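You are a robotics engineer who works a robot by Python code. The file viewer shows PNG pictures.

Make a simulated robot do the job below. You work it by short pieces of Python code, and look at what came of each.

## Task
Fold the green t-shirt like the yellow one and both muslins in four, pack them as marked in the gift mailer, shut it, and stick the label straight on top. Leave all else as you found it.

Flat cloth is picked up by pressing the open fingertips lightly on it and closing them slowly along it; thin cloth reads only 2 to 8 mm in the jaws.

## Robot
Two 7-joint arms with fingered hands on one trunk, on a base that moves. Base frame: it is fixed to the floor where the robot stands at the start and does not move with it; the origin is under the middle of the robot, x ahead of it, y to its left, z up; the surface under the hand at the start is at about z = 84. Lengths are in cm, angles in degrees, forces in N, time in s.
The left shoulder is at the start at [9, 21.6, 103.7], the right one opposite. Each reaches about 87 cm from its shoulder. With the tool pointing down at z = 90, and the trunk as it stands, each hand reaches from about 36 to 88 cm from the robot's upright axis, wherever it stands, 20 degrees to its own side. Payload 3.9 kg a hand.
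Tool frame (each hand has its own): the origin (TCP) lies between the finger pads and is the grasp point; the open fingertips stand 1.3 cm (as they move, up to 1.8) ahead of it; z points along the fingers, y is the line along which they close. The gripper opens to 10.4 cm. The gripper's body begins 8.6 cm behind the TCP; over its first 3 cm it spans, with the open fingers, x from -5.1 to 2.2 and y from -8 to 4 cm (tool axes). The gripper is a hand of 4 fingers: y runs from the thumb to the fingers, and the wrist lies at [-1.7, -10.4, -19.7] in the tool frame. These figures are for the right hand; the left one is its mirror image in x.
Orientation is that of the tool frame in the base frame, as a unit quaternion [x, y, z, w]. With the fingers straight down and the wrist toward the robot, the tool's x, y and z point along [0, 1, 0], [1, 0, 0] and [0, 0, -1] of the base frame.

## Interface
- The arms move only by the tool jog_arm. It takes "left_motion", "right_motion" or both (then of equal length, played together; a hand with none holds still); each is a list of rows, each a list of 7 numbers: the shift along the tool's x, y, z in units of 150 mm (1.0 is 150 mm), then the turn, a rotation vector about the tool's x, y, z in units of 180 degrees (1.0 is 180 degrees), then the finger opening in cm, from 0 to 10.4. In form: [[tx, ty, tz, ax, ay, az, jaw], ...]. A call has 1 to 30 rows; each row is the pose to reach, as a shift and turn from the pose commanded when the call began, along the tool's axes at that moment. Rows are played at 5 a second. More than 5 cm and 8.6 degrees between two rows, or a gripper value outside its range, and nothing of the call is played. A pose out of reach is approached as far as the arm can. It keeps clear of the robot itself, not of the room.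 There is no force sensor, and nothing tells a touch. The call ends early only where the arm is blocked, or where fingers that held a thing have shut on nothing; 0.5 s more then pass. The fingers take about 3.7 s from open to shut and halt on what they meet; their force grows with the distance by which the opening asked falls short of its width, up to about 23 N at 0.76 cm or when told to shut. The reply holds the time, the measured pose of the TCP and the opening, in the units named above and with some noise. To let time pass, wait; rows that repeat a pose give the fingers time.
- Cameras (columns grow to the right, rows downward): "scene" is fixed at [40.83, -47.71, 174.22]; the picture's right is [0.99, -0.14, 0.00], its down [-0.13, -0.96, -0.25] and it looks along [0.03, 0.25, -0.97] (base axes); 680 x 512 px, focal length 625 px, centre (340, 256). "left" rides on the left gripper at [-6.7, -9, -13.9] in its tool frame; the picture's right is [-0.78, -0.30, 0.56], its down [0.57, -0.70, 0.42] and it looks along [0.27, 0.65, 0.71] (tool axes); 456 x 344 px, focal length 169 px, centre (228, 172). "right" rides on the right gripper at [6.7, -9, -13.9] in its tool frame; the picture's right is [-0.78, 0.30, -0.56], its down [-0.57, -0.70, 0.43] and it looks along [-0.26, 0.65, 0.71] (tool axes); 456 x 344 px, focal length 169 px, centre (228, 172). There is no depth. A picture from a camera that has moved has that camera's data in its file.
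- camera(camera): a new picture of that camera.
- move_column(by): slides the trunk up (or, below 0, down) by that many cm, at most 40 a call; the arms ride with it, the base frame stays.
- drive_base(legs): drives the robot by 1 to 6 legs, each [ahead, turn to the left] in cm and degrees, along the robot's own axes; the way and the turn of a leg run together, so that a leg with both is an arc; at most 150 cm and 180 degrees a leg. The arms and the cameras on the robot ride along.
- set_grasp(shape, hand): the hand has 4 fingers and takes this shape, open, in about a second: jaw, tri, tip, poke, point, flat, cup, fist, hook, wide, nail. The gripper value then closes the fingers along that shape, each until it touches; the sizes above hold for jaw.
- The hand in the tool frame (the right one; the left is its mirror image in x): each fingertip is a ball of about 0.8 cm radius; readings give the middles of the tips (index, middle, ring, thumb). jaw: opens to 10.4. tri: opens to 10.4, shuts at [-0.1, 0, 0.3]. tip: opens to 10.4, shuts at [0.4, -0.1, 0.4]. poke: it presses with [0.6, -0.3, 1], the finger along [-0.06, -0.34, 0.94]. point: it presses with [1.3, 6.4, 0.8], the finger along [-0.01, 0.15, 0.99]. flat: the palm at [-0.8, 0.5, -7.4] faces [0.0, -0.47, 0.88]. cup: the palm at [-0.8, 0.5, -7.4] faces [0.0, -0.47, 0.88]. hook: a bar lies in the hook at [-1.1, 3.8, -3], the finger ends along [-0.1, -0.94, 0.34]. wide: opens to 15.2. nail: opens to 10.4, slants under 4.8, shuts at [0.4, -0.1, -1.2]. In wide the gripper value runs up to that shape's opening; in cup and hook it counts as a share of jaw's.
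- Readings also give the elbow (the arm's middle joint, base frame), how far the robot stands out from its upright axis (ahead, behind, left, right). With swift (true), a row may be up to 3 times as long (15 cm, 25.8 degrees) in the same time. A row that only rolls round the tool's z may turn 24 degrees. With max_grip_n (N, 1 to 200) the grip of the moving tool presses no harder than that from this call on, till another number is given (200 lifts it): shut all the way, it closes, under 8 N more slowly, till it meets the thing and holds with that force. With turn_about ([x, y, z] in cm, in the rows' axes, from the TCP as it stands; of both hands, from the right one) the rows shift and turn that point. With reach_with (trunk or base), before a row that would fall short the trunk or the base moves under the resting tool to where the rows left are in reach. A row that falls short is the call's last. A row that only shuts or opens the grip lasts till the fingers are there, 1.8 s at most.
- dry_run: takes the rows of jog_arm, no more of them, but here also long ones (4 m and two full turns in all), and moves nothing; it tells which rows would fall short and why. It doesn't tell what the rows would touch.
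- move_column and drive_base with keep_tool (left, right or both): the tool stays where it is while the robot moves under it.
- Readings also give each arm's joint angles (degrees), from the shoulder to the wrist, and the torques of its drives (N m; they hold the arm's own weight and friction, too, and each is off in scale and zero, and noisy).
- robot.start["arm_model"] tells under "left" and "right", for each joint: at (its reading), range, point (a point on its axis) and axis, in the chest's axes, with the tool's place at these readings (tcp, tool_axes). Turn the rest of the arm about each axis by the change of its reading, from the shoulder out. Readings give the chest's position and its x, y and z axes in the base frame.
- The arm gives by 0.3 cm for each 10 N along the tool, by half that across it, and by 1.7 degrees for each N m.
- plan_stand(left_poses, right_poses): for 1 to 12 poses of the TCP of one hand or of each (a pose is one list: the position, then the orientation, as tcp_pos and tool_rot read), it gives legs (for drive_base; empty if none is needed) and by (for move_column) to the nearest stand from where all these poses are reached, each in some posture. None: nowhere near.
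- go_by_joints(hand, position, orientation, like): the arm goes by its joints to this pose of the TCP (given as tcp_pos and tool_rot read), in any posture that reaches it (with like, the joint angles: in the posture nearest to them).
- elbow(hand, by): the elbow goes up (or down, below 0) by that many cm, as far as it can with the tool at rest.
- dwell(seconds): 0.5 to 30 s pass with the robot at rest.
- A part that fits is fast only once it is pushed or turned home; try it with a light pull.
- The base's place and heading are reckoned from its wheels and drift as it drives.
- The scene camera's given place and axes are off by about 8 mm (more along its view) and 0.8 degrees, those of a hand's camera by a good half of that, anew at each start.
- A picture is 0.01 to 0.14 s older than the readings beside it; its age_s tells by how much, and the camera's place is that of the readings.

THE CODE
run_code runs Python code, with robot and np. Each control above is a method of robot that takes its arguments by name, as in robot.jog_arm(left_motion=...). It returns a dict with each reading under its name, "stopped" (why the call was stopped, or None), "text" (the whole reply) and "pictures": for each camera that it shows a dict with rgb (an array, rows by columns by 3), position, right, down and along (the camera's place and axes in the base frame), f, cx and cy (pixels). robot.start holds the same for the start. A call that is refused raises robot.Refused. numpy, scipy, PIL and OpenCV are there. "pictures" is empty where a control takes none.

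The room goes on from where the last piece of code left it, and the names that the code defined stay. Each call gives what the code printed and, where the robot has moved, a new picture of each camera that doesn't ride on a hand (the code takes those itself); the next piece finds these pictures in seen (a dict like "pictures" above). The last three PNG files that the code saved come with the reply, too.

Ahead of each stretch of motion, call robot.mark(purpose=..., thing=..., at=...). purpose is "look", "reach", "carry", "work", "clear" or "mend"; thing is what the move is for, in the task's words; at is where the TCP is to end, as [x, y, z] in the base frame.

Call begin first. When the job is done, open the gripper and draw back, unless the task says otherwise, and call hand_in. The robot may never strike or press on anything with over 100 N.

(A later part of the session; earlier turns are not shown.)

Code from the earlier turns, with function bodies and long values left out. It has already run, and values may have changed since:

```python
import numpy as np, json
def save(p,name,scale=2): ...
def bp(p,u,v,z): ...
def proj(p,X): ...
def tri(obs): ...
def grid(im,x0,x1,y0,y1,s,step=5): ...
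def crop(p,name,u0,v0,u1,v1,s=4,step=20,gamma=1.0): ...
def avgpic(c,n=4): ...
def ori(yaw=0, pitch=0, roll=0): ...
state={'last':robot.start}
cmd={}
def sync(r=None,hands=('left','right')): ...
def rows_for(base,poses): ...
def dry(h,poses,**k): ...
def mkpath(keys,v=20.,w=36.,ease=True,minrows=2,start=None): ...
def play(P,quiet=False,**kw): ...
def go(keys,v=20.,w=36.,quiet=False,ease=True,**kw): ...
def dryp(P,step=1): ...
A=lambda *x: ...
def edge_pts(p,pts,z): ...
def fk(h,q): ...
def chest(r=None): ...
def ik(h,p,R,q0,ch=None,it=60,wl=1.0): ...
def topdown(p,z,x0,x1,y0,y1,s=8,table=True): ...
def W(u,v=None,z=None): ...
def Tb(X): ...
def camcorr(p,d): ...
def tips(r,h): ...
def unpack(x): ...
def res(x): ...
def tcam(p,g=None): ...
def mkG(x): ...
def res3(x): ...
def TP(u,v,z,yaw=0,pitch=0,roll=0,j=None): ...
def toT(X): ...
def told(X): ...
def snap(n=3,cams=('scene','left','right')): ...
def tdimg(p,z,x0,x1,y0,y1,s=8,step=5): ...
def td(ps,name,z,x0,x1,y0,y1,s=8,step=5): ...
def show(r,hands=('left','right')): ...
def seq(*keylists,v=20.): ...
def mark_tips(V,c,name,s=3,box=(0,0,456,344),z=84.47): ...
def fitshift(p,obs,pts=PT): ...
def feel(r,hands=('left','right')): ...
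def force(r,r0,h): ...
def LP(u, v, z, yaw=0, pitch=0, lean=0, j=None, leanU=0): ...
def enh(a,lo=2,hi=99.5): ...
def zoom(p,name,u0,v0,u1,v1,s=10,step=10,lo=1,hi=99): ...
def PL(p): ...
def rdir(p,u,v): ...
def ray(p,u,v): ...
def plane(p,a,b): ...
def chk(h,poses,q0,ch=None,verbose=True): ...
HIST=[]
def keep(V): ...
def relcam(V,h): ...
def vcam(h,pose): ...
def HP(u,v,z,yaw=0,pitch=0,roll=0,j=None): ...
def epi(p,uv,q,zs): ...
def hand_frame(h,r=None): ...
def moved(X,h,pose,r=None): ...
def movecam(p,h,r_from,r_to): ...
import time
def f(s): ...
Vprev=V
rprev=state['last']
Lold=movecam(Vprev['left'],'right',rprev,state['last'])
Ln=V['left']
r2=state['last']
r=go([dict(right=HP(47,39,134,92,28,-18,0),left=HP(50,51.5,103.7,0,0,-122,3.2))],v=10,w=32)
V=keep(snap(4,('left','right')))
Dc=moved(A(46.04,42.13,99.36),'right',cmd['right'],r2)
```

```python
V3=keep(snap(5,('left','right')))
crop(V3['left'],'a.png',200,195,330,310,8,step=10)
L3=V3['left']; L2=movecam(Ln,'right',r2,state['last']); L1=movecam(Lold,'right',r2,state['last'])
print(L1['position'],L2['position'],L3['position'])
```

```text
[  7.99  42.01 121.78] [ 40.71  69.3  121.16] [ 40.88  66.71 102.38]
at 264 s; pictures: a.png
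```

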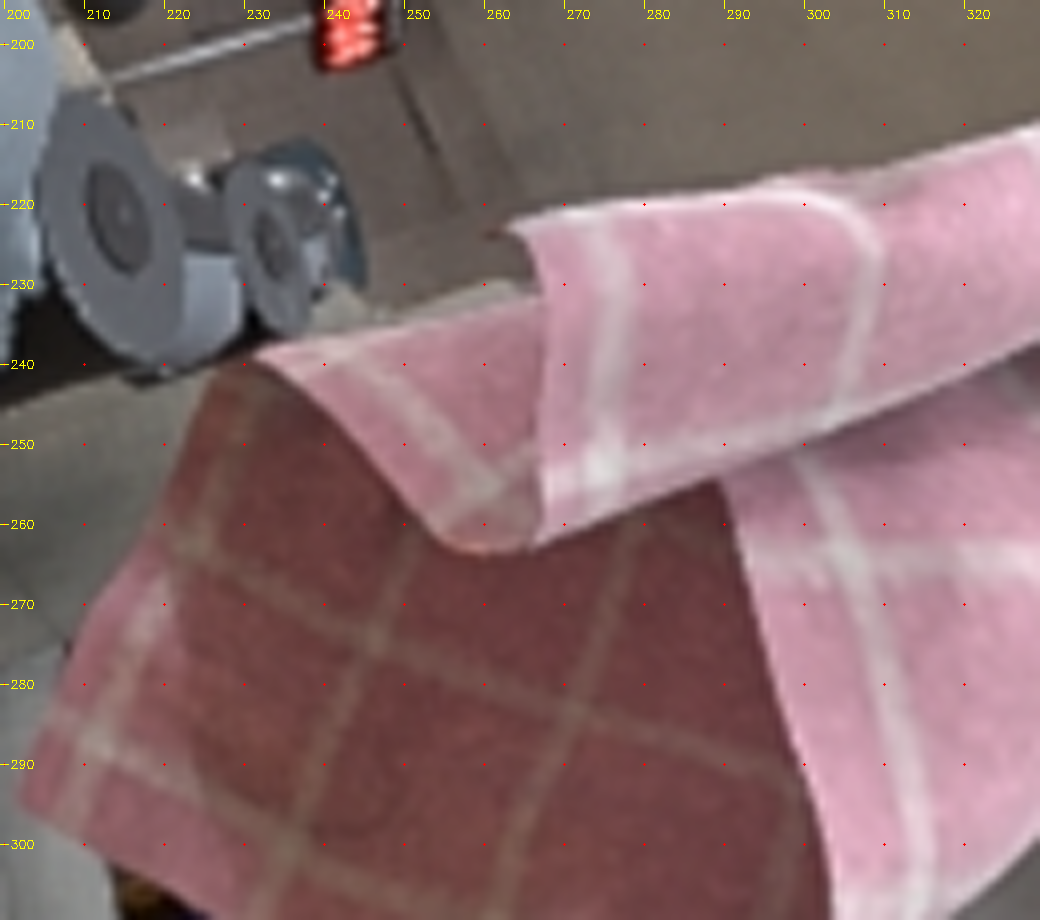

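```python
r=state['last']; r3=r
print(tri([(L3,266.5,263),(L2,277,222.7)]),tri([(L3,275,253),(L2,277.5,215)]),tri([(L3,305.5,246),(L2,303.5,201)]))
print('A',tri([(L3,201.5,295),(L2,273,247)]))
o,d=ray(L3,266.5,263); Dn=o+d*(44.1-o[1])/d[1]; print(Dn)
for yr,ur,vr in [(30,45,39),(25,44,39)]:
    pr=HP(ur,vr,134,yr,28,-18,0); Dm=moved(Dn,'right',pr); print(Dm)
    chk('right',[HP(46,39,134,60,28,-18),pr],r['right_joint angles'])
    yl=88-(92-yr); pl=HP(*(Dm+A(0,0,1)),yl,0,-125)
    chk('left',[pl],r['left_joint angles'])
```

```text
(array([ 45.47,  43.55, 107.1 ]), [array([-1.5, -4.3]), array([1.9, 2.6])]) (array([ 46.08,  44.41, 108.4 ]), [array([-1.8, -4.9]), array([2.3, 3.1])]) (array([ 45.73,  43.43, 112.75]), [array([-1.8, -3.7]), array([2.2, 2.6])])
A (array([45.03, 33.67, 97.3 ]), [array([1.4, 4.9]), array([-2.1, -2.7])])
[ 44.88  44.1  106.95]
[ 48.61  43.14 106.89]
right [ 46.  39. 134.] e 0.00 [100.  53. -52. 107.  73. -58.  28.] elbow [ 23.  -4. 129.]
right [ 45.  39. 134.] e 0.01 [113.  46. -64. 107.  58. -82.  59.] elbow [ 23.   1. 133.]
left [ 49.  43. 108.] e 0.01 [  0.  19.  -5. 117. 136.  -7.   1.] elbow [-1. 62. 89.]
[ 47.96  42.81 106.89]
right [ 46.  39. 134.] e 0.00 [100.  53. -52. 107.  73. -58.  28.] elbow [ 23.  -4. 129.]
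right [ 44.  39. 134.] e 0.00 [116.  45. -66. 107.  59. -86.  64.] elbow [ 22.   2. 135.]
left [ 48.  43. 108.] e 0.00 [  1.  22.  -5. 117. 137. -11.   5.] elbow [-0. 63. 89.]
at 264 s; pictures: none, as the robot has not moved
```

```python
pr=HP(45,39,134,14,28,-18,0); Dm=moved(Dn,'right',pr); print(Dm)
keys=[dict(right=pr,left=HP(48.6,50.5,102.5,8,0,-124,3.8))]
P=mkpath(keys,v=15,w=30); t=dryp(P); print(t)
if t.startswith('every'):
    robot.mark(purpose='reach',thing='pink muslin',at=told([48.6,50.5,102.5]))
    r=play(P)
    time.sleep(1.5)
    V=keep(snap(4,('left','right')))
    mark_tips(V,'left','a.png',5,(180,120,420,340))
    print(proj(V['left'],Dm))
```

```text
[ 49.61  41.99 106.89]
every row is in reach
left fingertips at the last pose, as now bent (base frame): [[65.3, 31.4, 103.5], [65.1, 30.3, 101.8], [64.9, 29.4, 99.9], [60.5, 31.9, 102.7]]
right fingertips at the last pose, as now bent (base frame): [[56.3, 22.5, 133.7], [55.8, 20.8, 134.1], [54.8, 19.4, 134.8], [55.4, 21.9, 133.8]]
left tcp [ 48.64  50.53 102.46] err [ 0.04  0.03 -0.04] rot [0.1 0.1 0.1] gap 3.81 elbow [ 1. 64. 90.] q [3.2, 23.0, 7.1, 99.1, 137.5, -41.2, 13.0]
right tcp [ 44.78  39.05 134.01] err [-0.22  0.05  0.01] rot [-0.1  0.2  0.2] gap 0.0 elbow [ 23.   6. 134.] q [116.1, 36.9, -65.3, 100.1, 54.4, -97.9, 67.4]
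t 267.1 stopped None chest [-10.41  30.16 116.11]
[255.82 227.66]
at 269 s; pictures: scene, a.png
```

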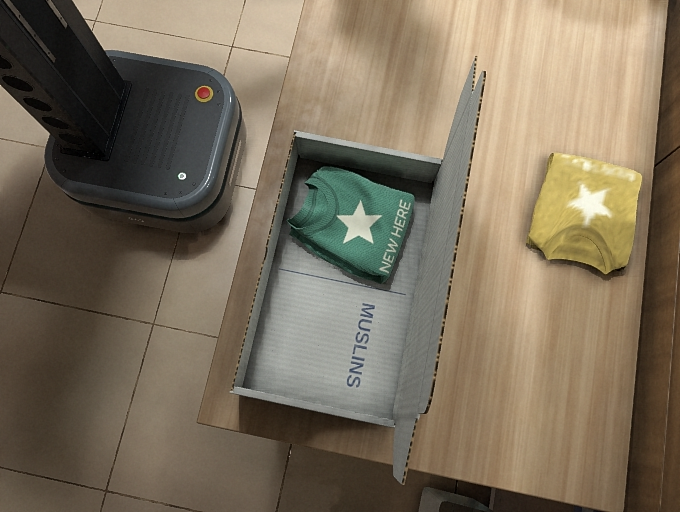

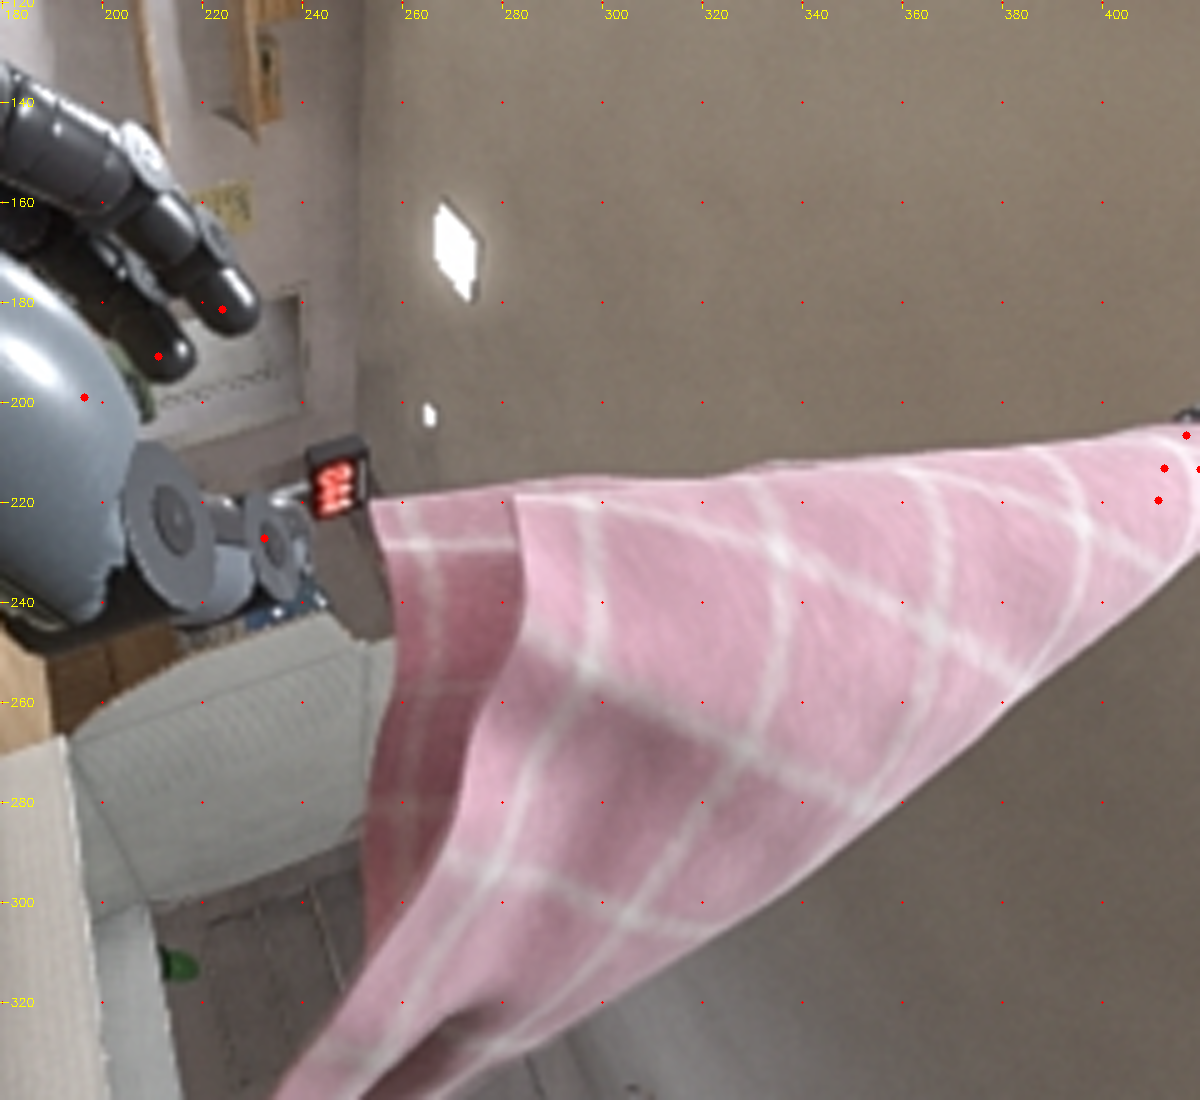

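```python
V=keep(snap(10,('left','right')))
zoom(V['left'],'a.png',240,200,345,315,10,step=10,lo=5,hi=99)
crop(V['right'],'b.png',0,170,250,344,5,step=10)
L4=V['left']; tR=hand_frame('right')[0]
L3m=movecam(L3,'right',r3,state['last'])
for nm,uv in dict(corner=(253.5,219.5),x1=(264.5,228.5),x2=(265,257),x3=(261,281)).items():
    o,d=ray(L4,*uv); print(nm,[((o+d*s).round(1).tolist(),round(float(np.linalg.norm(o+d*s-tR)),1),proj(L3m,o+d*s).round(0).tolist()) for s in (22,24,26,28,30)])
```

```text
corner [([48.5, 46.0, 106.0], 29.2, [274.0, 306.0]), ([49.5, 44.4, 106.4], 28.5, [271.0, 284.0]), ([50.6, 42.7, 106.9], 27.9, [269.0, 263.0]), ([51.6, 41.0, 107.4], 27.5, [266.0, 244.0]), ([52.6, 39.4, 107.9], 27.3, [264.0, 226.0])]
x1 [([47.2, 45.6, 106.8], 28.1, [279.0, 302.0]), ([48.1, 43.9, 107.4], 27.2, [277.0, 281.0]), ([49.0, 42.2, 108.0], 26.6, [274.0, 262.0]), ([49.9, 40.4, 108.5], 26.0, [272.0, 244.0]), ([50.8, 38.7, 109.1], 25.6, [270.0, 227.0])]
x2 [([44.7, 44.1, 105.8], 28.7, [264.0, 299.0]), ([45.3, 42.3, 106.2], 28.0, [262.0, 280.0]), ([46.0, 40.5, 106.7], 27.4, [259.0, 263.0]), ([46.7, 38.6, 107.1], 26.9, [257.0, 248.0]), ([47.3, 36.8, 107.6], 26.6, [255.0, 233.0])]
x3 [([42.9, 43.3, 104.4], 29.9, [253.0, 300.0]), ([43.3, 41.4, 104.8], 29.4, [250.0, 282.0]), ([43.8, 39.5, 105.1], 28.9, [247.0, 267.0]), ([44.3, 37.6, 105.5], 28.6, [245.0, 253.0]), ([44.8, 35.7, 105.8], 28.4, [242.0, 240.0])]
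at 269 s; pictures: a.png, b.png
```

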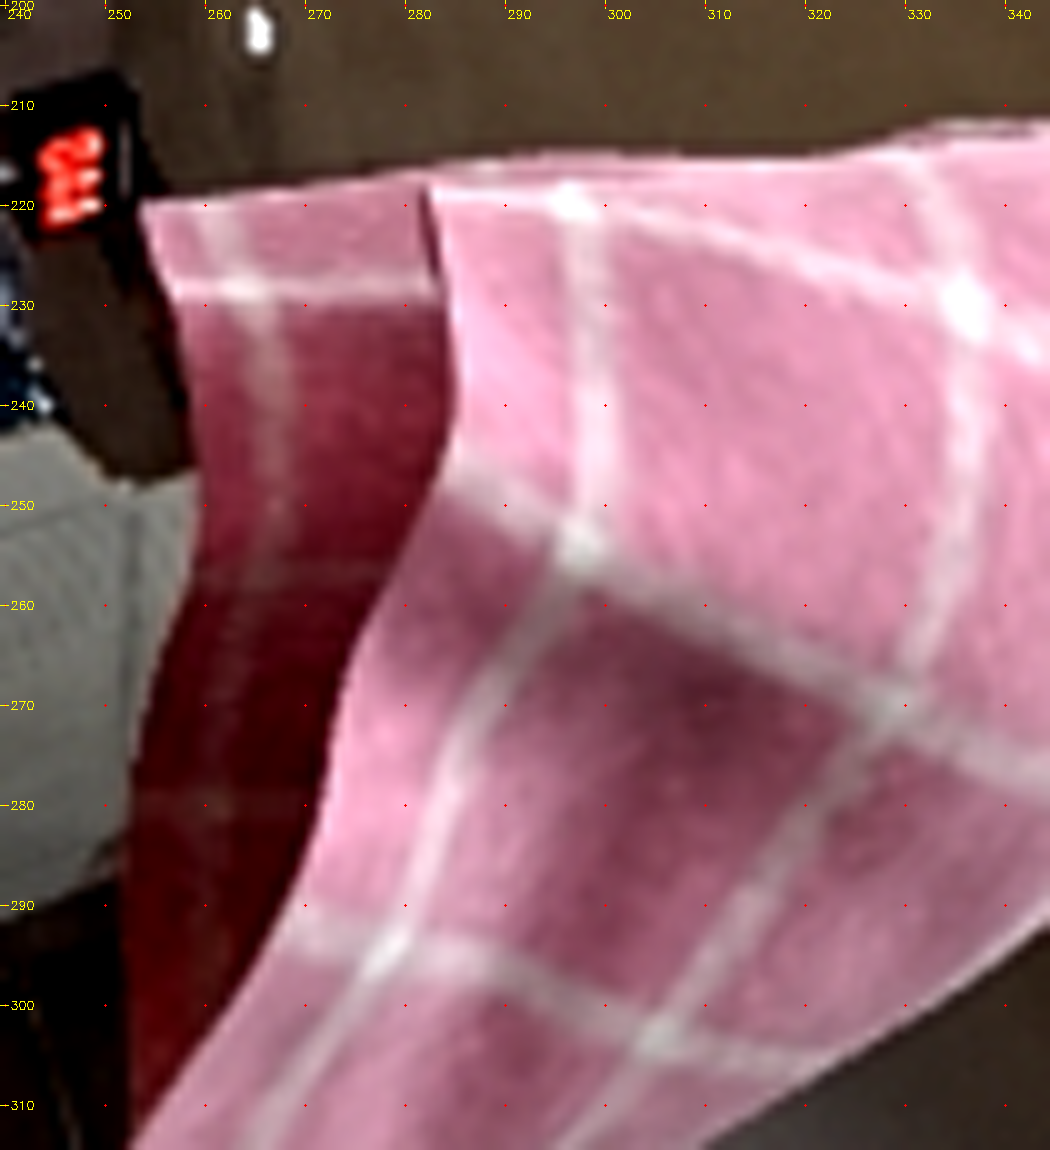

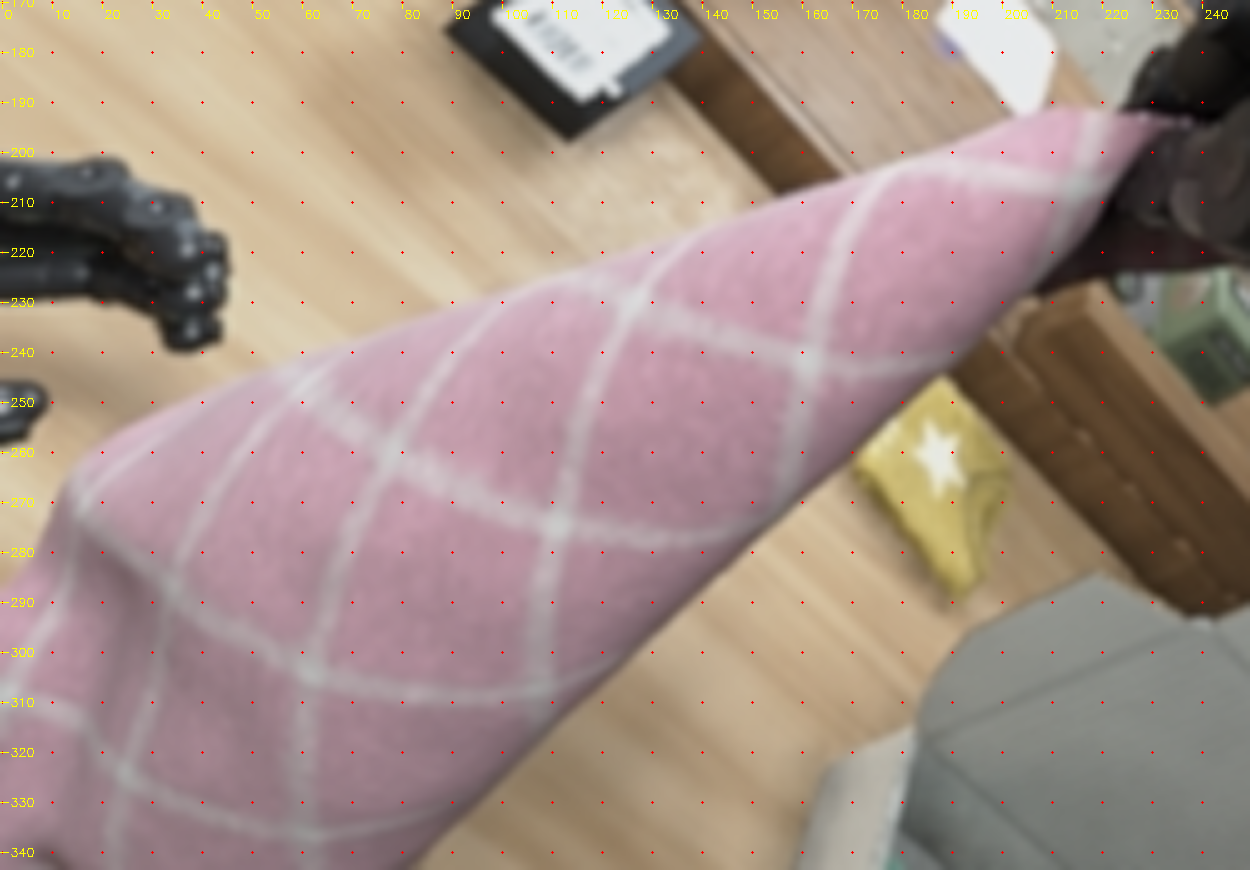

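```python
L2m=movecam(Ln,'right',r2,state['last'])
for nm,a_,b_,c_ in [('corner',(256.5,230.5),(266.5,263),(277,222.7)),('x1',(264.3,228.5),(275,253),(277.5,215)),('fold',(253.5,219.7),(263,222),(259.5,199)),('legx',(265.5,257),(260,256),None)]:
    print(nm,tri([(L4,*a_),(L3m,*b_)]), tri([(L4,*a_),(L2m,*c_)]) if c_ else '')
print('B edge',tri([(L4,284,245),(L3m,303,312)]))
```

```text
corner (array([ 49.16,  42.05, 106.88]), [array([ 0.6, -0.3]), array([-0.8,  0. ])]) (array([ 49.53,  41.16, 107.14]), [array([0.9, 0.2]), array([-0.7,  0.3])])
x1 (array([ 49.43,  41.4 , 108.31]), [array([ 0.7, -0.5]), array([-1.,  0.])]) (array([ 49.94,  40.45, 108.38]), [array([-0.8, -0.1]), array([ 0.7, -0.3])])
fold (array([ 52.77,  38.97, 107.97]), [array([-0.,  0.]), array([ 0.1, -0. ])]) (array([ 53.21,  38.1 , 108.37]), [array([0.9, 0.2]), array([-0.9,  0.5])])
legx (array([ 46.26,  39.72, 107.04]), [array([ 0.7, -0.4]), array([-0.7,  0.1])]) 
B edge (array([ 44.69,  46.34, 108.6 ]), [array([ 6.4, -5.4]), array([-8.2, -0.9])])
at 269 s; pictures: none, as the robot has not moved
```

```python
keys=[dict(left=HP(49.7,44.2,105.7,15,0,-122,2.8)),dict(left=HP(50.6,40.9,108.5,18,0,-120,2.8),v=6)]
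P=mkpath(keys,v=9); t=dryp(P); print(t)
if t.startswith('every'):
    robot.mark(purpose='reach',thing='pink muslin',at=told([50.6,40.9,108.5]))
    r=play(P)
    V=keep(snap(3,('left',)))
    mark_tips(V,'left','a.png',8,(180,140,320,270))
    print(proj(V['left'],(49.3,41.7,107)),proj(V['left'],(49.6,41,108.3)),proj(V['left'],(53,38.6,108.1)))
```

```text
every row is in reach
left fingertips at the last pose, as now bent (base frame): [[64.2, 22.0, 109.5], [64.2, 21.0, 107.7], [64.3, 20.2, 105.8], [58.9, 21.8, 108.6]]
left tcp [ 50.63  40.84 108.47] err [ 0.03 -0.06 -0.03] rot [ 0.1 -0.2 -0.1] gap 2.82 elbow [ 4. 66. 92.] q [8.4, 30.1, -10.3, 114.2, 129.5, -6.2, 16.7]
t 271.9 stopped None chest [-10.43  30.14 116.13]
[209.56 211.02] [223.55 209.93] [219.36 206.06]
at 272 s; pictures: scene, a.png
```

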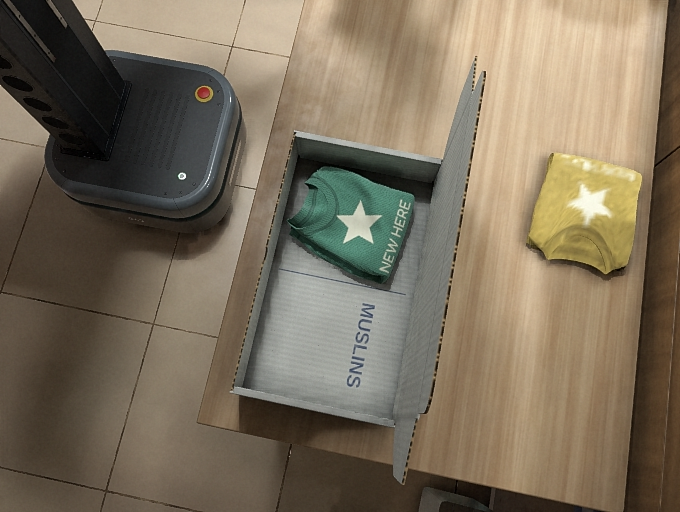

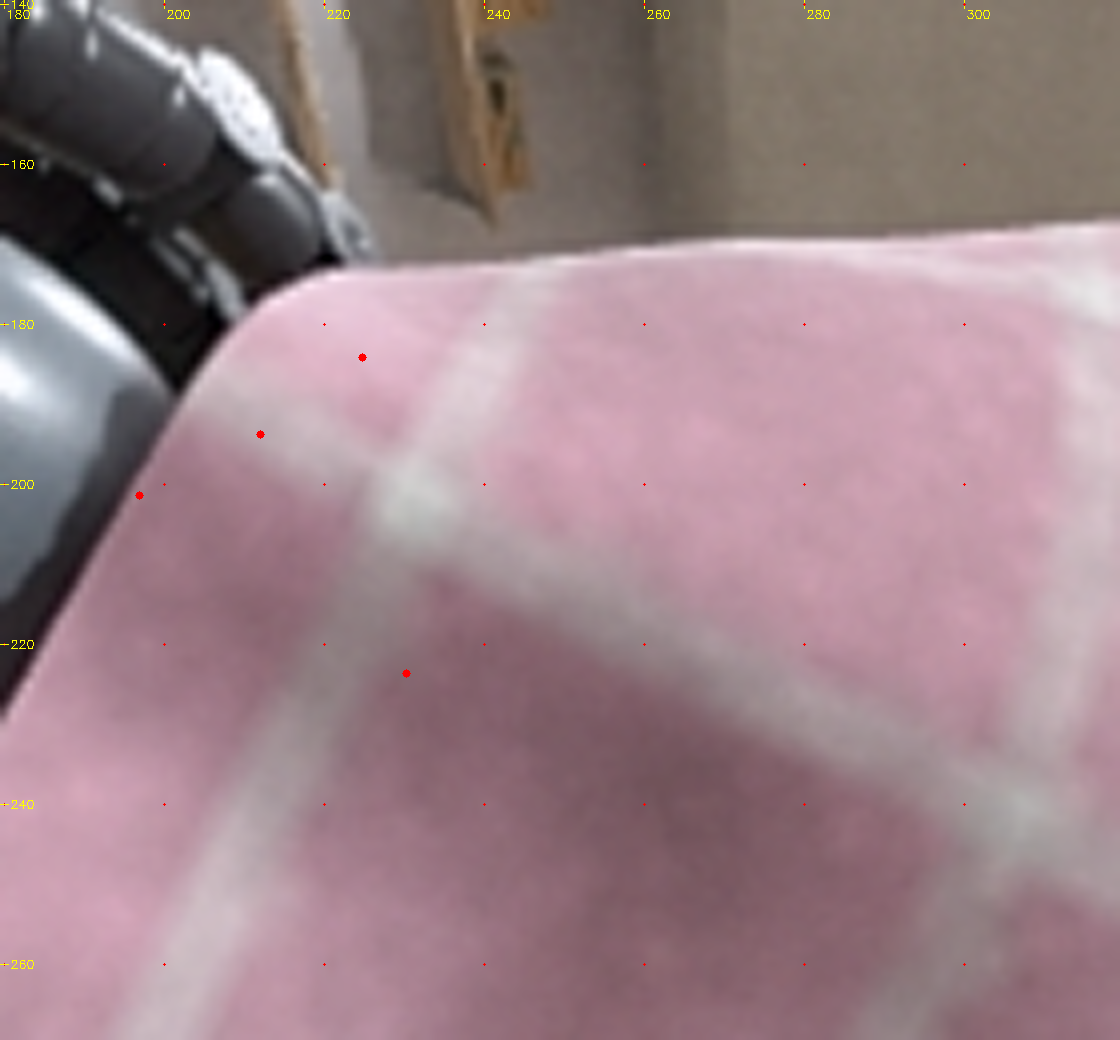

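```python
r=go([dict(left=HP(50.2,40.7,108.6,18,0,-120,0),t=1.2),dict(left=HP(50.2,40.7,108.6,18,0,-120,0),t=0.3)],ease=False,quiet=True); feel(r,('left',))
robot.mark(purpose='work',thing='pink muslin',at=told([53,51,110]))
keys=[dict(left=HP(53,44,108.5,12,0,-113,0),right=HP(45,38.5,133,14,28,-18,0),v=8),dict(left=HP(53,51,109.5,2,0,-90,0),right=HP(46,36,129,16,26,-15,0),v=10)]
P=mkpath(keys); t=dryp(P); print(t)
r=play(P); feel(r,('left',))
V=keep(snap(3,('left','right')))
mark_tips(V,'left','a.png',3)
mark_tips(V,'right','b.png',3)
```

```text
left z 108.59 err -0.01 rot [ 0.3 -0.3 -0.2] gap 0.0 [[-0.75, 0.32, 0.38], [1.11, 0.28, 0.5], [2.96, 0.06, 0.1], [0.22, -0.19, 0.3]] [10.01, 3.07, 4.27, 9.6, 0.2, -0.08, -0.03]
every row is in reach
left fingertips at the last pose, as now bent (base frame): [[67.4, 30.2, 110.2], [67.4, 30.1, 108.4], [67.3, 30.7, 106.6], [66.9, 30.5, 109.3]]
right fingertips at the last pose, as now bent (base frame): [[56.4, 19.4, 128.8], [55.7, 17.7, 129.0], [54.9, 16.1, 129.7], [55.3, 18.9, 128.8]]
left tcp [ 53.01  51.02 109.52] err [0.01 0.02 0.02] rot [ 0.1 -0.1 -0.2] gap 0.0 elbow [  8.  77. 105.] q [21.8, 62.0, -9.5, 99.7, 131.9, -34.8, 29.7]
right tcp [ 45.83  36.02 129.05] err [-0.17  0.02  0.05] rot [-0.3 -0.3 -0.2] gap 0.0 elbow [ 24.   1. 131.] q [107.5, 44.4, -64.5, 110.2, 52.7, -93.1, 68.4]
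t 279.3 stopped None chest [-10.44  30.16 116.13]
left z 109.52 err 0.02 rot [ 0.1 -0.1 -0.2] gap 0.0 [[-0.75, 0.47, 0.4], [1.11, 0.41, 0.4], [2.98, 0.47, 0.05], [0.15, -0.5, 0.24]] [12.25, 6.89, 6.48, 4.84, 0.25, 0.78, -0.06]
at 281 s; pictures: scene, a.png, b.png
```

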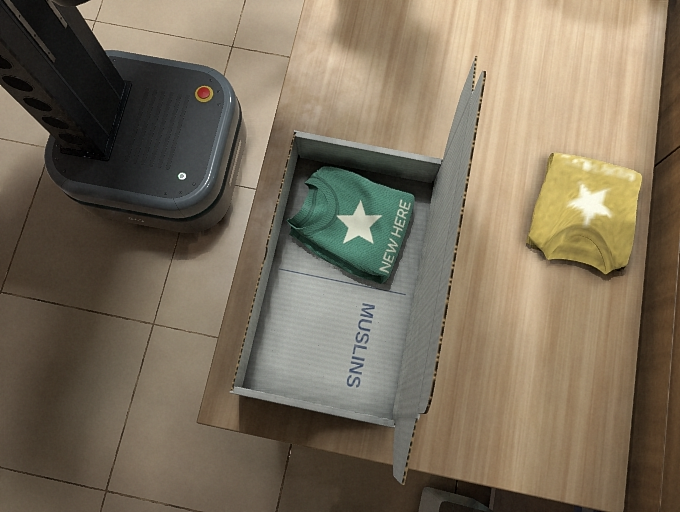

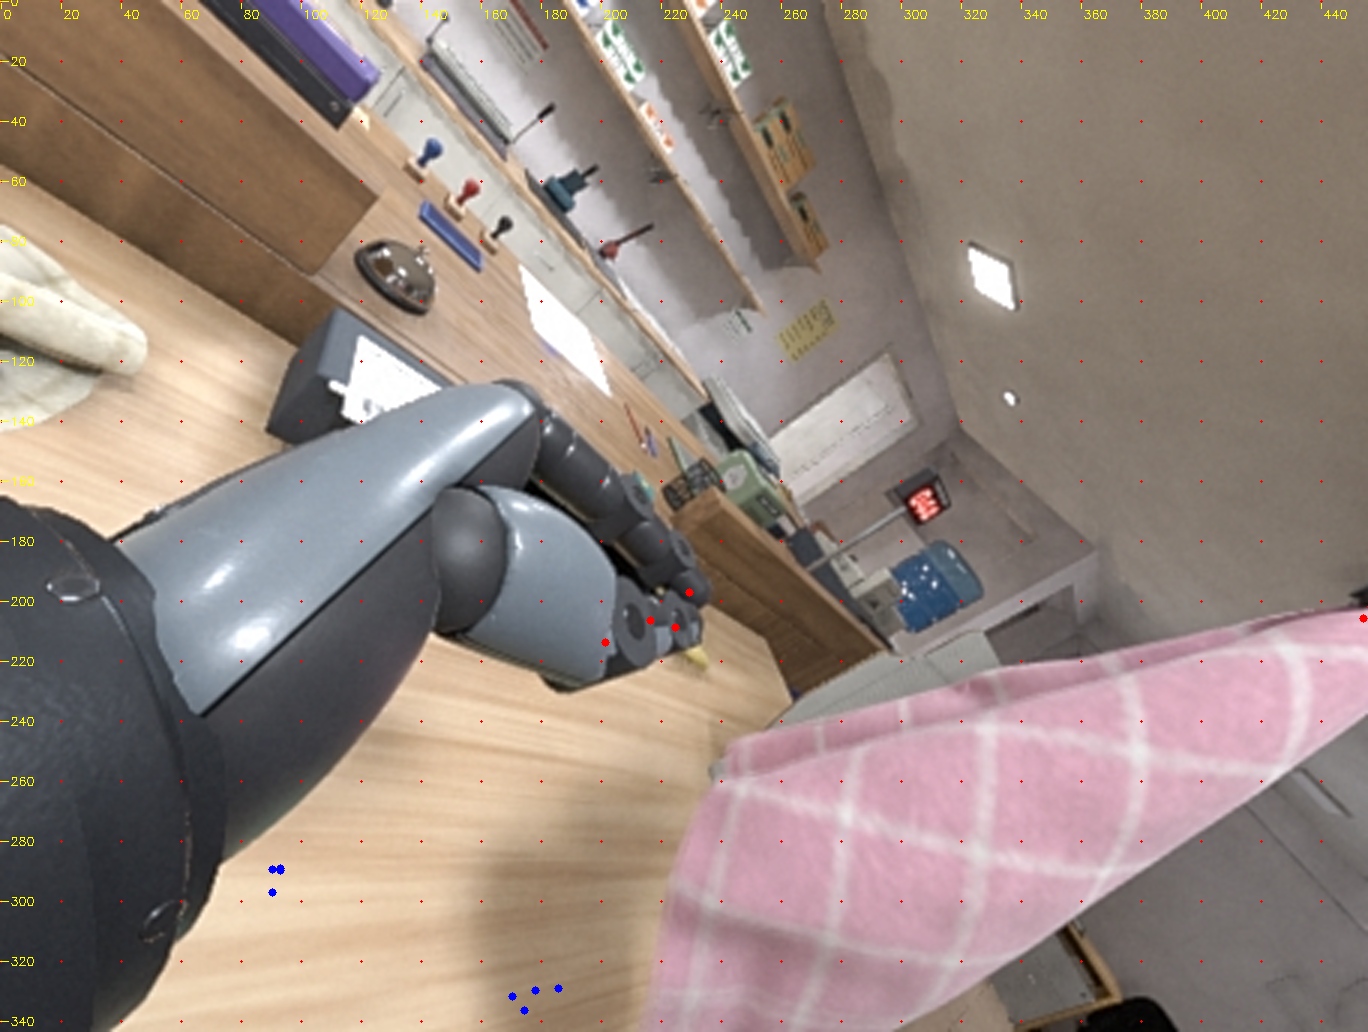

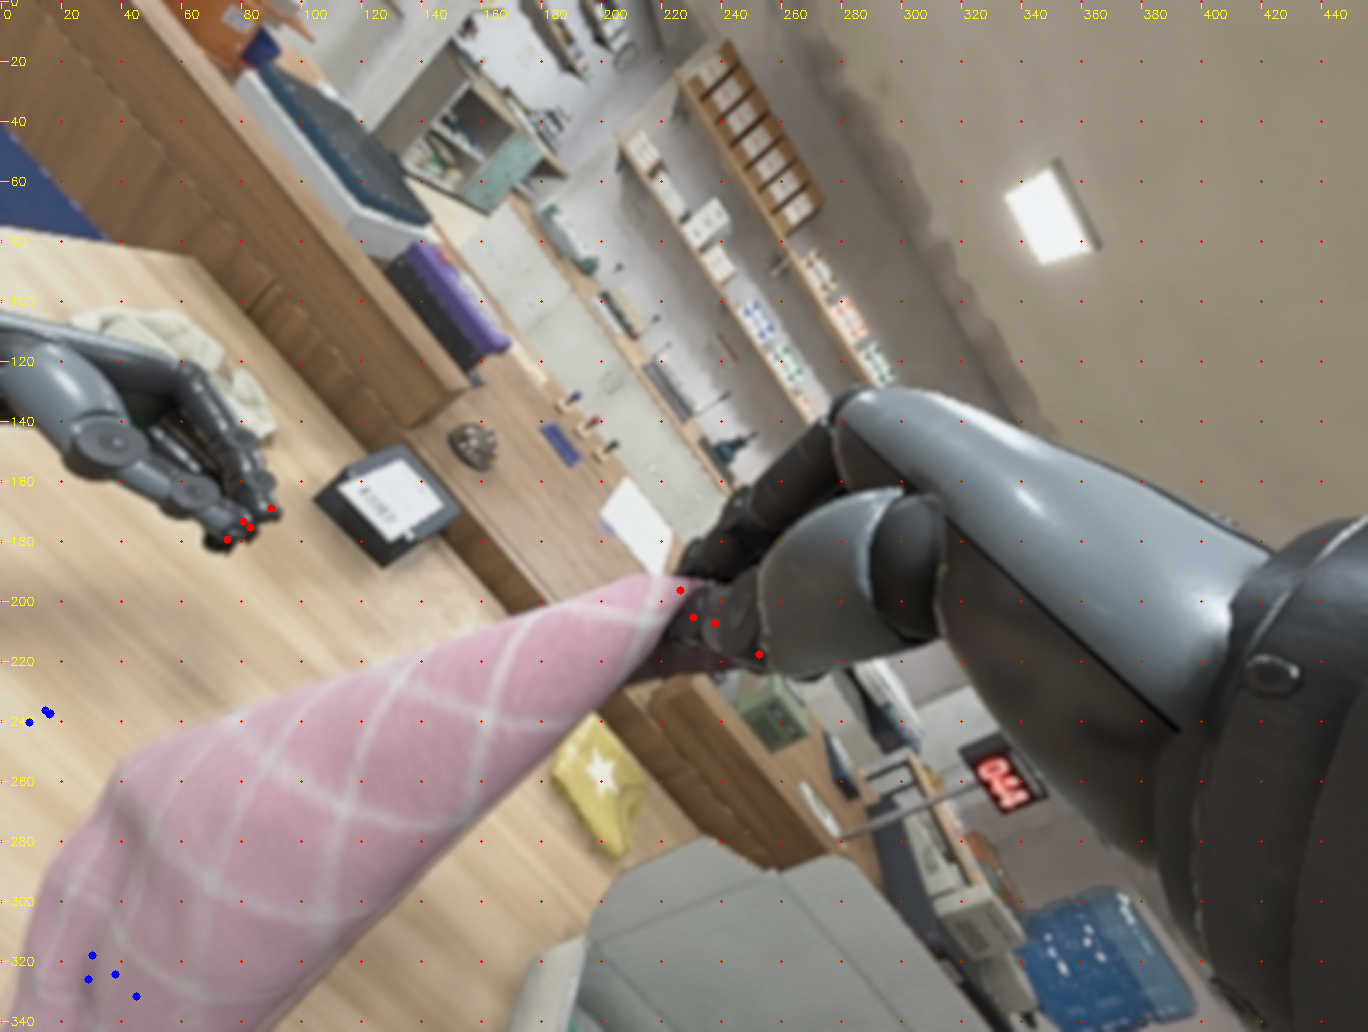

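```python
for i,Vh in enumerate(HIST[-5:]): print(i,list(Vh.keys()),Vh['left']['position'].round(1))
L5=HIST[-2]['left']; R4=HIST[-3]['right']
for nm,a_,b_,c_ in [('47',(297,254),(15,270),(231,203)),('46',(330,270),(34,287),(306,242)),('36',(336,230),(60,247),(317,176))]:
    X,e=tri([(L4,*a_),(R4,*b_)]); print(nm,X,e,'pred',proj(L5,X).round(0),'seen',c_,'range',np.linalg.norm(X-L5['position']).round(1))
time.sleep(1)
V=keep(snap(4,('left','right')))
crop(V['left'],'a.png',200,200,400,344,6,step=10)
```

```text
0 ['left', 'right'] [ 40.9  66.7 102.4]
1 ['left', 'right'] [ 37.5  64.3 100.7]
2 ['left', 'right'] [ 37.5  64.3 100.7]
3 ['left'] [ 37.3  52.7 107.7]
4 ['left', 'right'] [ 43.4  64.4 116.5]
47 [ 42.97  46.83 108.16] [array([0. , 0.2]), array([ 0.1, -0.2])] pred [229. 216.] seen (231, 203) range 8.2
46 [ 41.27  44.2  111.52] [array([0.1, 0.4]), array([ 0.3, -0.5])] pred [313. 255.] seen (306, 242) range 10.1
36 [ 44.09  45.96 114.11] [array([0. , 0.9]), array([ 0.4, -0.9])] pred [322. 181.] seen (317, 176) range 11.5
at 284 s; pictures: a.png
```

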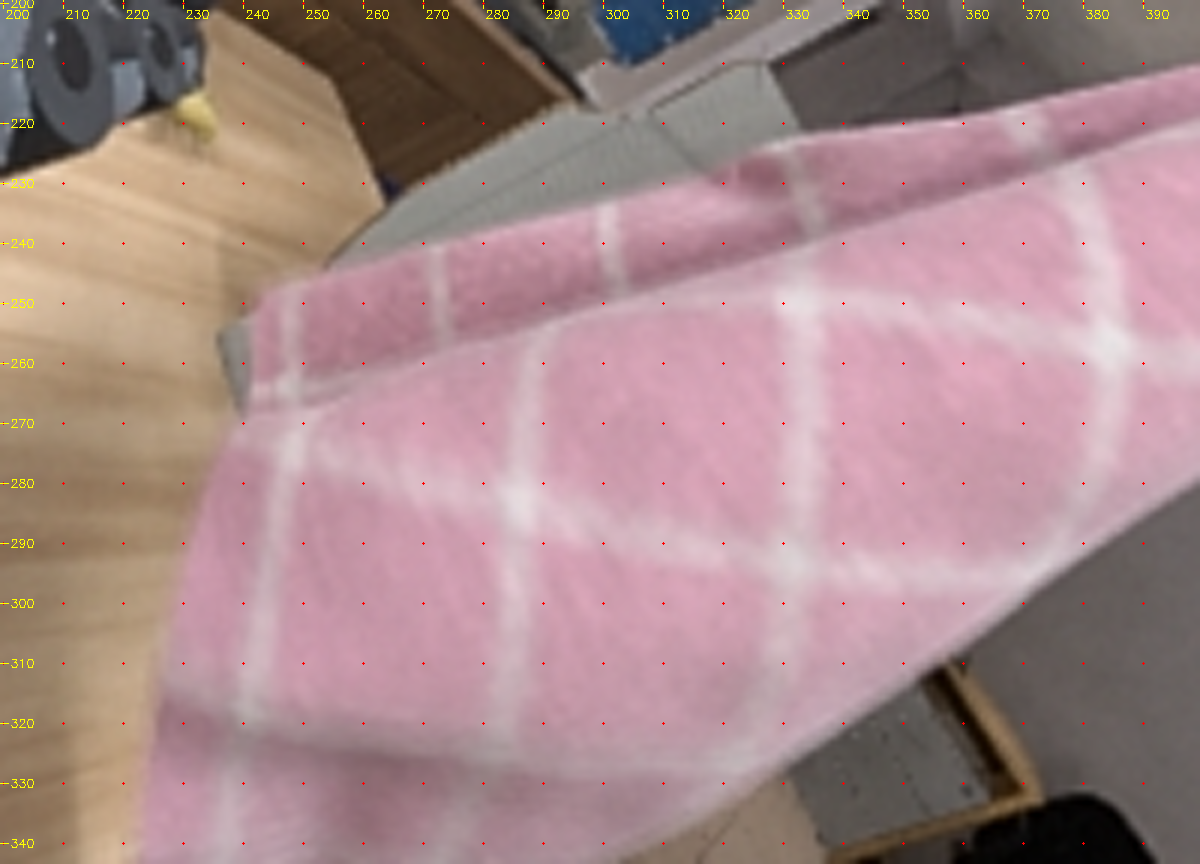

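```python
V6=V; r6=state['last']
pr=HP(45,39,137,12,26,-15,0)
pl=HP(48.8,47.3,104.3,12,0,-138,3.0)
chk('right',[pr],r6['right_joint angles']); chk('left',[HP(51,50,106,8,0,-115),pl,HP(50.5,40.3,111.5,15,0,-138)],r6['left_joint angles'])
keys=[dict(right=pr,left=pl)]
P=mkpath(keys,v=12,w=30); t=dryp(P); print(t)
if t.startswith('every'):
    robot.mark(purpose='mend',thing='pink muslin',at=told([48.8,47.3,104.3]))
    r=play(P)
    time.sleep(1.5)
    V=keep(snap(5,('left','right')))
    mark_tips(V,'left','a.png',7,(180,150,340,320))
```

```text
right [ 45.  39. 137.] e 0.00 [120.  37. -65.  94.  60. -97.  65.] elbow [ 22.   7. 136.]
left [ 51.  50. 106.] e 0.00 [  8.  36.   2. 102. 135. -33.  19.] elbow [ 3. 69. 93.]
left [ 49.  47. 104.] e 0.00 [  3.   7.   9. 100. 138. -39.   9.] elbow [ 1. 56. 88.]
left [ 50.  40. 112.] e 0.00 [  8.   8.  -2. 108. 136. -20.   7.] elbow [ 4. 56. 88.]
every row is in reach
left fingertips at the last pose, as now bent (base frame): [[62.6, 28.8, 105.1], [62.3, 27.5, 103.8], [62.1, 26.3, 102.3], [61.5, 28.4, 104.4]]
right fingertips at the last pose, as now bent (base frame): [[56.4, 22.5, 136.8], [55.7, 20.9, 137.0], [54.8, 19.3, 137.7], [55.4, 22.0, 136.8]]
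left tcp [ 48.7   47.39 104.42] err [-0.1   0.09  0.12] rot [-0.1 -0.1  0.3] gap 2.96 elbow [ 1. 57. 88.] q [3.2, 9.3, 7.1, 99.4, 142.3, -38.4, 5.6]
right tcp [ 44.73  38.92 137.01] err [-0.27 -0.08  0.01] rot [-0.5 -0.  -0.2] gap 0.0 elbow [ 23.   7. 135.] q [118.5, 36.2, -63.1, 94.7, 58.0, -98.0, 64.7]
t 287.4 stopped None chest [-10.54  30.18 116.21]
at 288 s; pictures: scene, a.png
```

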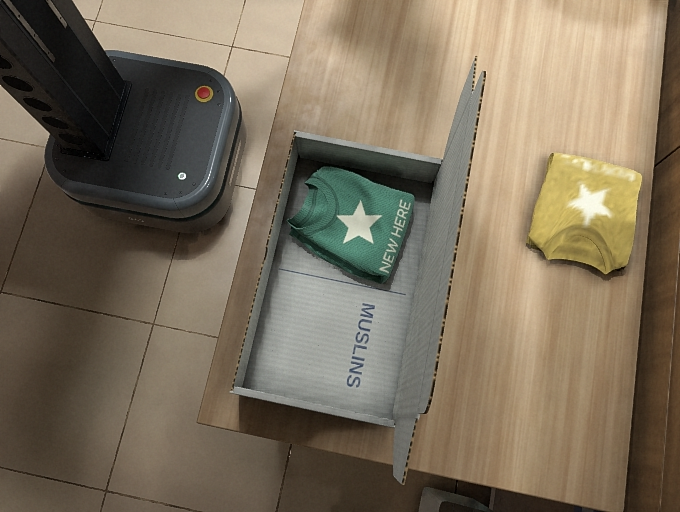

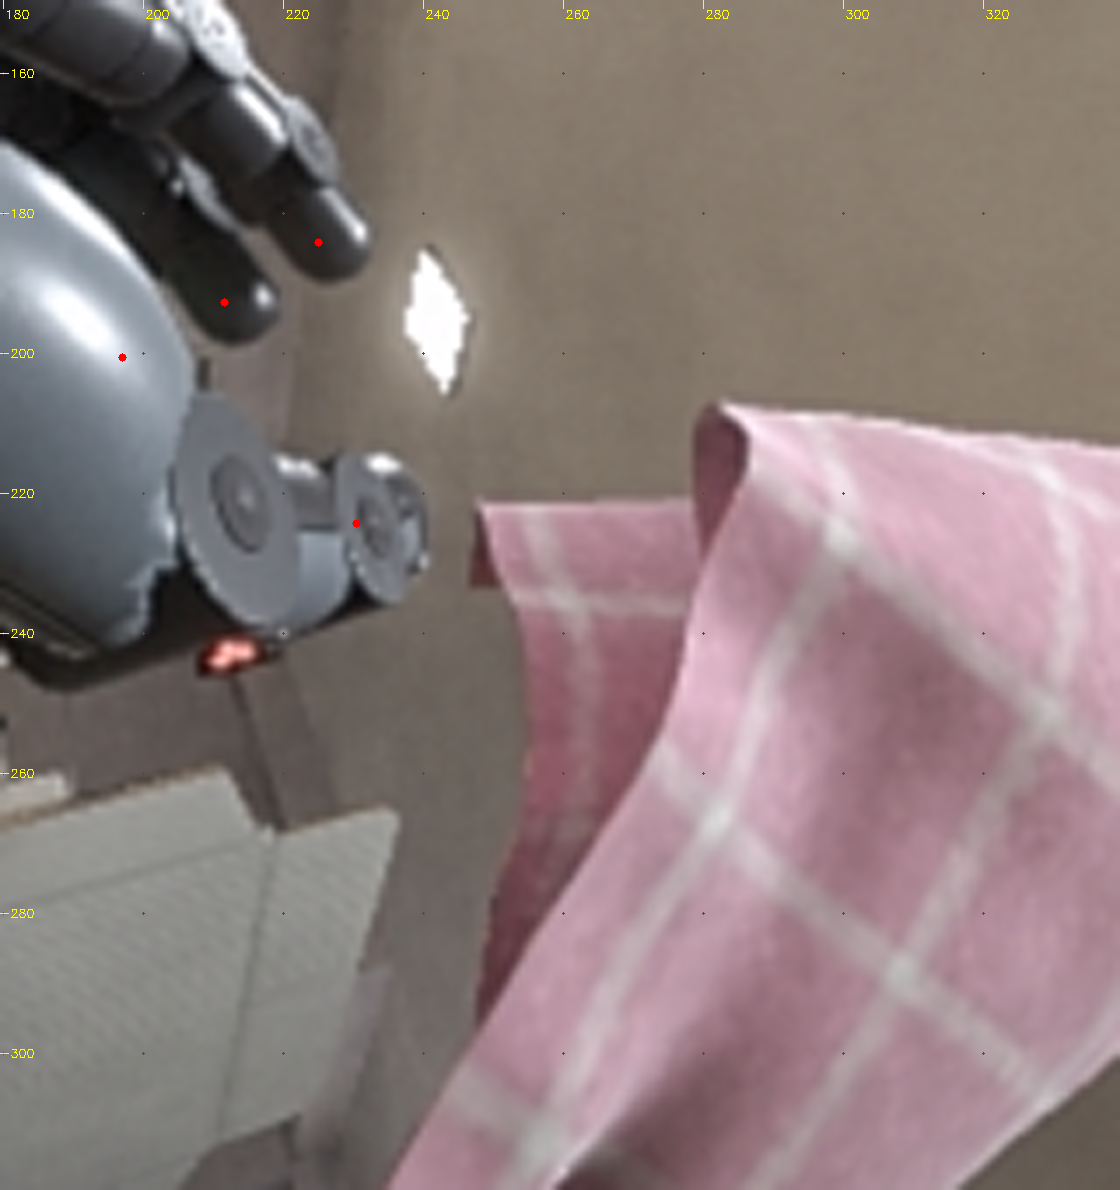

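```python
V7=V; r7=state['last']; L7=V7['left']
L3n=movecam(L3,'right',r3,r7); L2n=movecam(Ln,'right',r2,r7); L6n=movecam(V6['left'],'right',r6,r7)
print('corner',tri([(L7,247,233.5),(L3n,263,222)]),tri([(L7,247,233.5),(L2n,259.5,199)]))
print('fold',tri([(L7,248,221.5),(L3n,266.5,263)]))
print('x',tri([(L7,261,235.5),(L3n,260,256)]))
D7=tri([(L7,247,233.5),(L3n,263,222)])[0]; F7=tri([(L7,248,221.5),(L3n,266.5,263)])[0]
for pr in [HP(43,37,127,115,26,-15,0),HP(41,37,127,130,26,-15,0),HP(43,37,127,130,10,-15,0)]:
    print(moved(D7,'right',pr),moved(F7,'right',pr))
    chk('right',[HP(44,38,131,60,26,-15),pr],r7['right_joint angles'])
chk('left',[HP(49,52,103,-10,0,-110),HP(48,53,102,-35,0,-80),HP(44,47,102,-40,0,-80)],r7['left_joint angles'])
```

```text
corner (array([ 50.63,  38.6 , 110.58]), [array([ 3.2, -1.7]), array([-4.2, -0.6])]) (array([ 50.88,  37.93, 110.37]), [array([0.4, 0.1]), array([-0.4,  0.1])])
fold (array([ 49.42,  43.02, 109.17]), [array([ 3.6, -2. ]), array([-4.7, -1.2])])
x (array([ 47.68,  41.67, 109.78]), [array([-1.4,  0.7]), array([1.6, 0.4])])
[ 42.03  42.6  100.52] [37.99 40.44 99.13]
right [ 44.  38. 131.] e 0.01 [ 83.  41. -34. 111.  65. -74.  23.] elbow [ 26.  -1. 120.]
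right [ 43.  37. 127.] e 0.01 [ 79.  31. -19.  84. 113. -85. -42.] elbow [ 27.   2. 117.]
[ 38.61  42.16 100.52] [35.27 39.02 99.13]
right [ 44.  38. 131.] e 0.01 [ 83.  41. -34. 111.  65. -74.  23.] elbow [ 26.  -1. 120.]
right [ 41.  37. 127.] e 0.01 [ 83.  28. -19.  74. 122. -95. -53.] elbow [ 27.   4. 119.]
[ 45.44  36.41 100.04] [42.34 32.98 98.77]
right [ 44.  38. 131.] e 0.01 [ 83.  41. -34. 111.  65. -74.  23.] elbow [ 26.  -1. 120.]
right [ 43.  37. 127.] e 0.00 [ 94.  30. -30.  67. 120. -99. -59.] elbow [ 27.   6. 124.]
left [ 49.  52. 103.] e 0.01 [ 15.  40.   2.  85. 140. -60.  17.] elbow [ 7. 71. 96.]
left [ 48.  53. 102.] e 0.01 [ 41.  51. -17.  63. 136. -88.   4.] elbow [ 16.  72. 106.]
left [ 44.  47. 102.] e 0.00 [ 35.  51. -17.  79. 137. -82.   8.] elbow [ 14.  73. 104.]
at 288 s; pictures: none, as the robot has not moved
```

```python
pr=HP(43,37,128,125,26,-15,0); Dm=moved(A(50.8,38.3,110.5),'right',pr); print(Dm)
keys=[dict(right=HP(44,38,133,68,26,-15,0),left=HP(49,51,104,-14,0,-112,3.6)),dict(right=pr,left=HP(47.3,49.3,103.5,-43,0,-82,4.2))]
P=mkpath(keys,v=15,w=34); t=dryp(P); print(t)
if t.startswith('every'):
    robot.mark(purpose='mend',thing='pink muslin',at=told([47.3,49.3,103.5]))
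    r=play(P)
    time.sleep(2.0)
    V=keep(snap(4,('left','right')))
    mark_tips(V,'left','a.png',6,(180,130,380,310))
    print(proj(V['left'],Dm))
```

```text
[ 41.28  42.63 101.44]
every row is in reach
left fingertips at the last pose, as now bent (base frame): [[61.8, 28.8, 104.3], [62.1, 28.8, 102.3], [62.7, 29.1, 100.4], [59.9, 32.9, 103.4]]
right fingertips at the last pose, as now bent (base frame): [[52.2, 21.6, 127.8], [54.0, 21.5, 128.0], [55.7, 21.3, 128.7], [53.0, 20.8, 127.8]]
left tcp [ 47.35  49.26 103.46] err [ 0.05 -0.04 -0.04] rot [-0.1 -0.2 -0.3] gap 4.01 elbow [ 18.  68. 103.] q [42.6, 40.2, -6.6, 63.2, 125.4, -97.5, 11.0]
right tcp [ 42.89  36.99 127.99] err [-0.11 -0.01 -0.01] rot [ 0.1 -0.1 -0.2] gap 0.0 elbow [ 27.   3. 121.] q [86.9, 32.9, -26.1, 71.8, 126.2, -89.5, -54.0]
t 292.7 stopped None chest [-10.42  30.15 116.31]
[256.05 224.09]
at 295 s; pictures: scene, a.png
```

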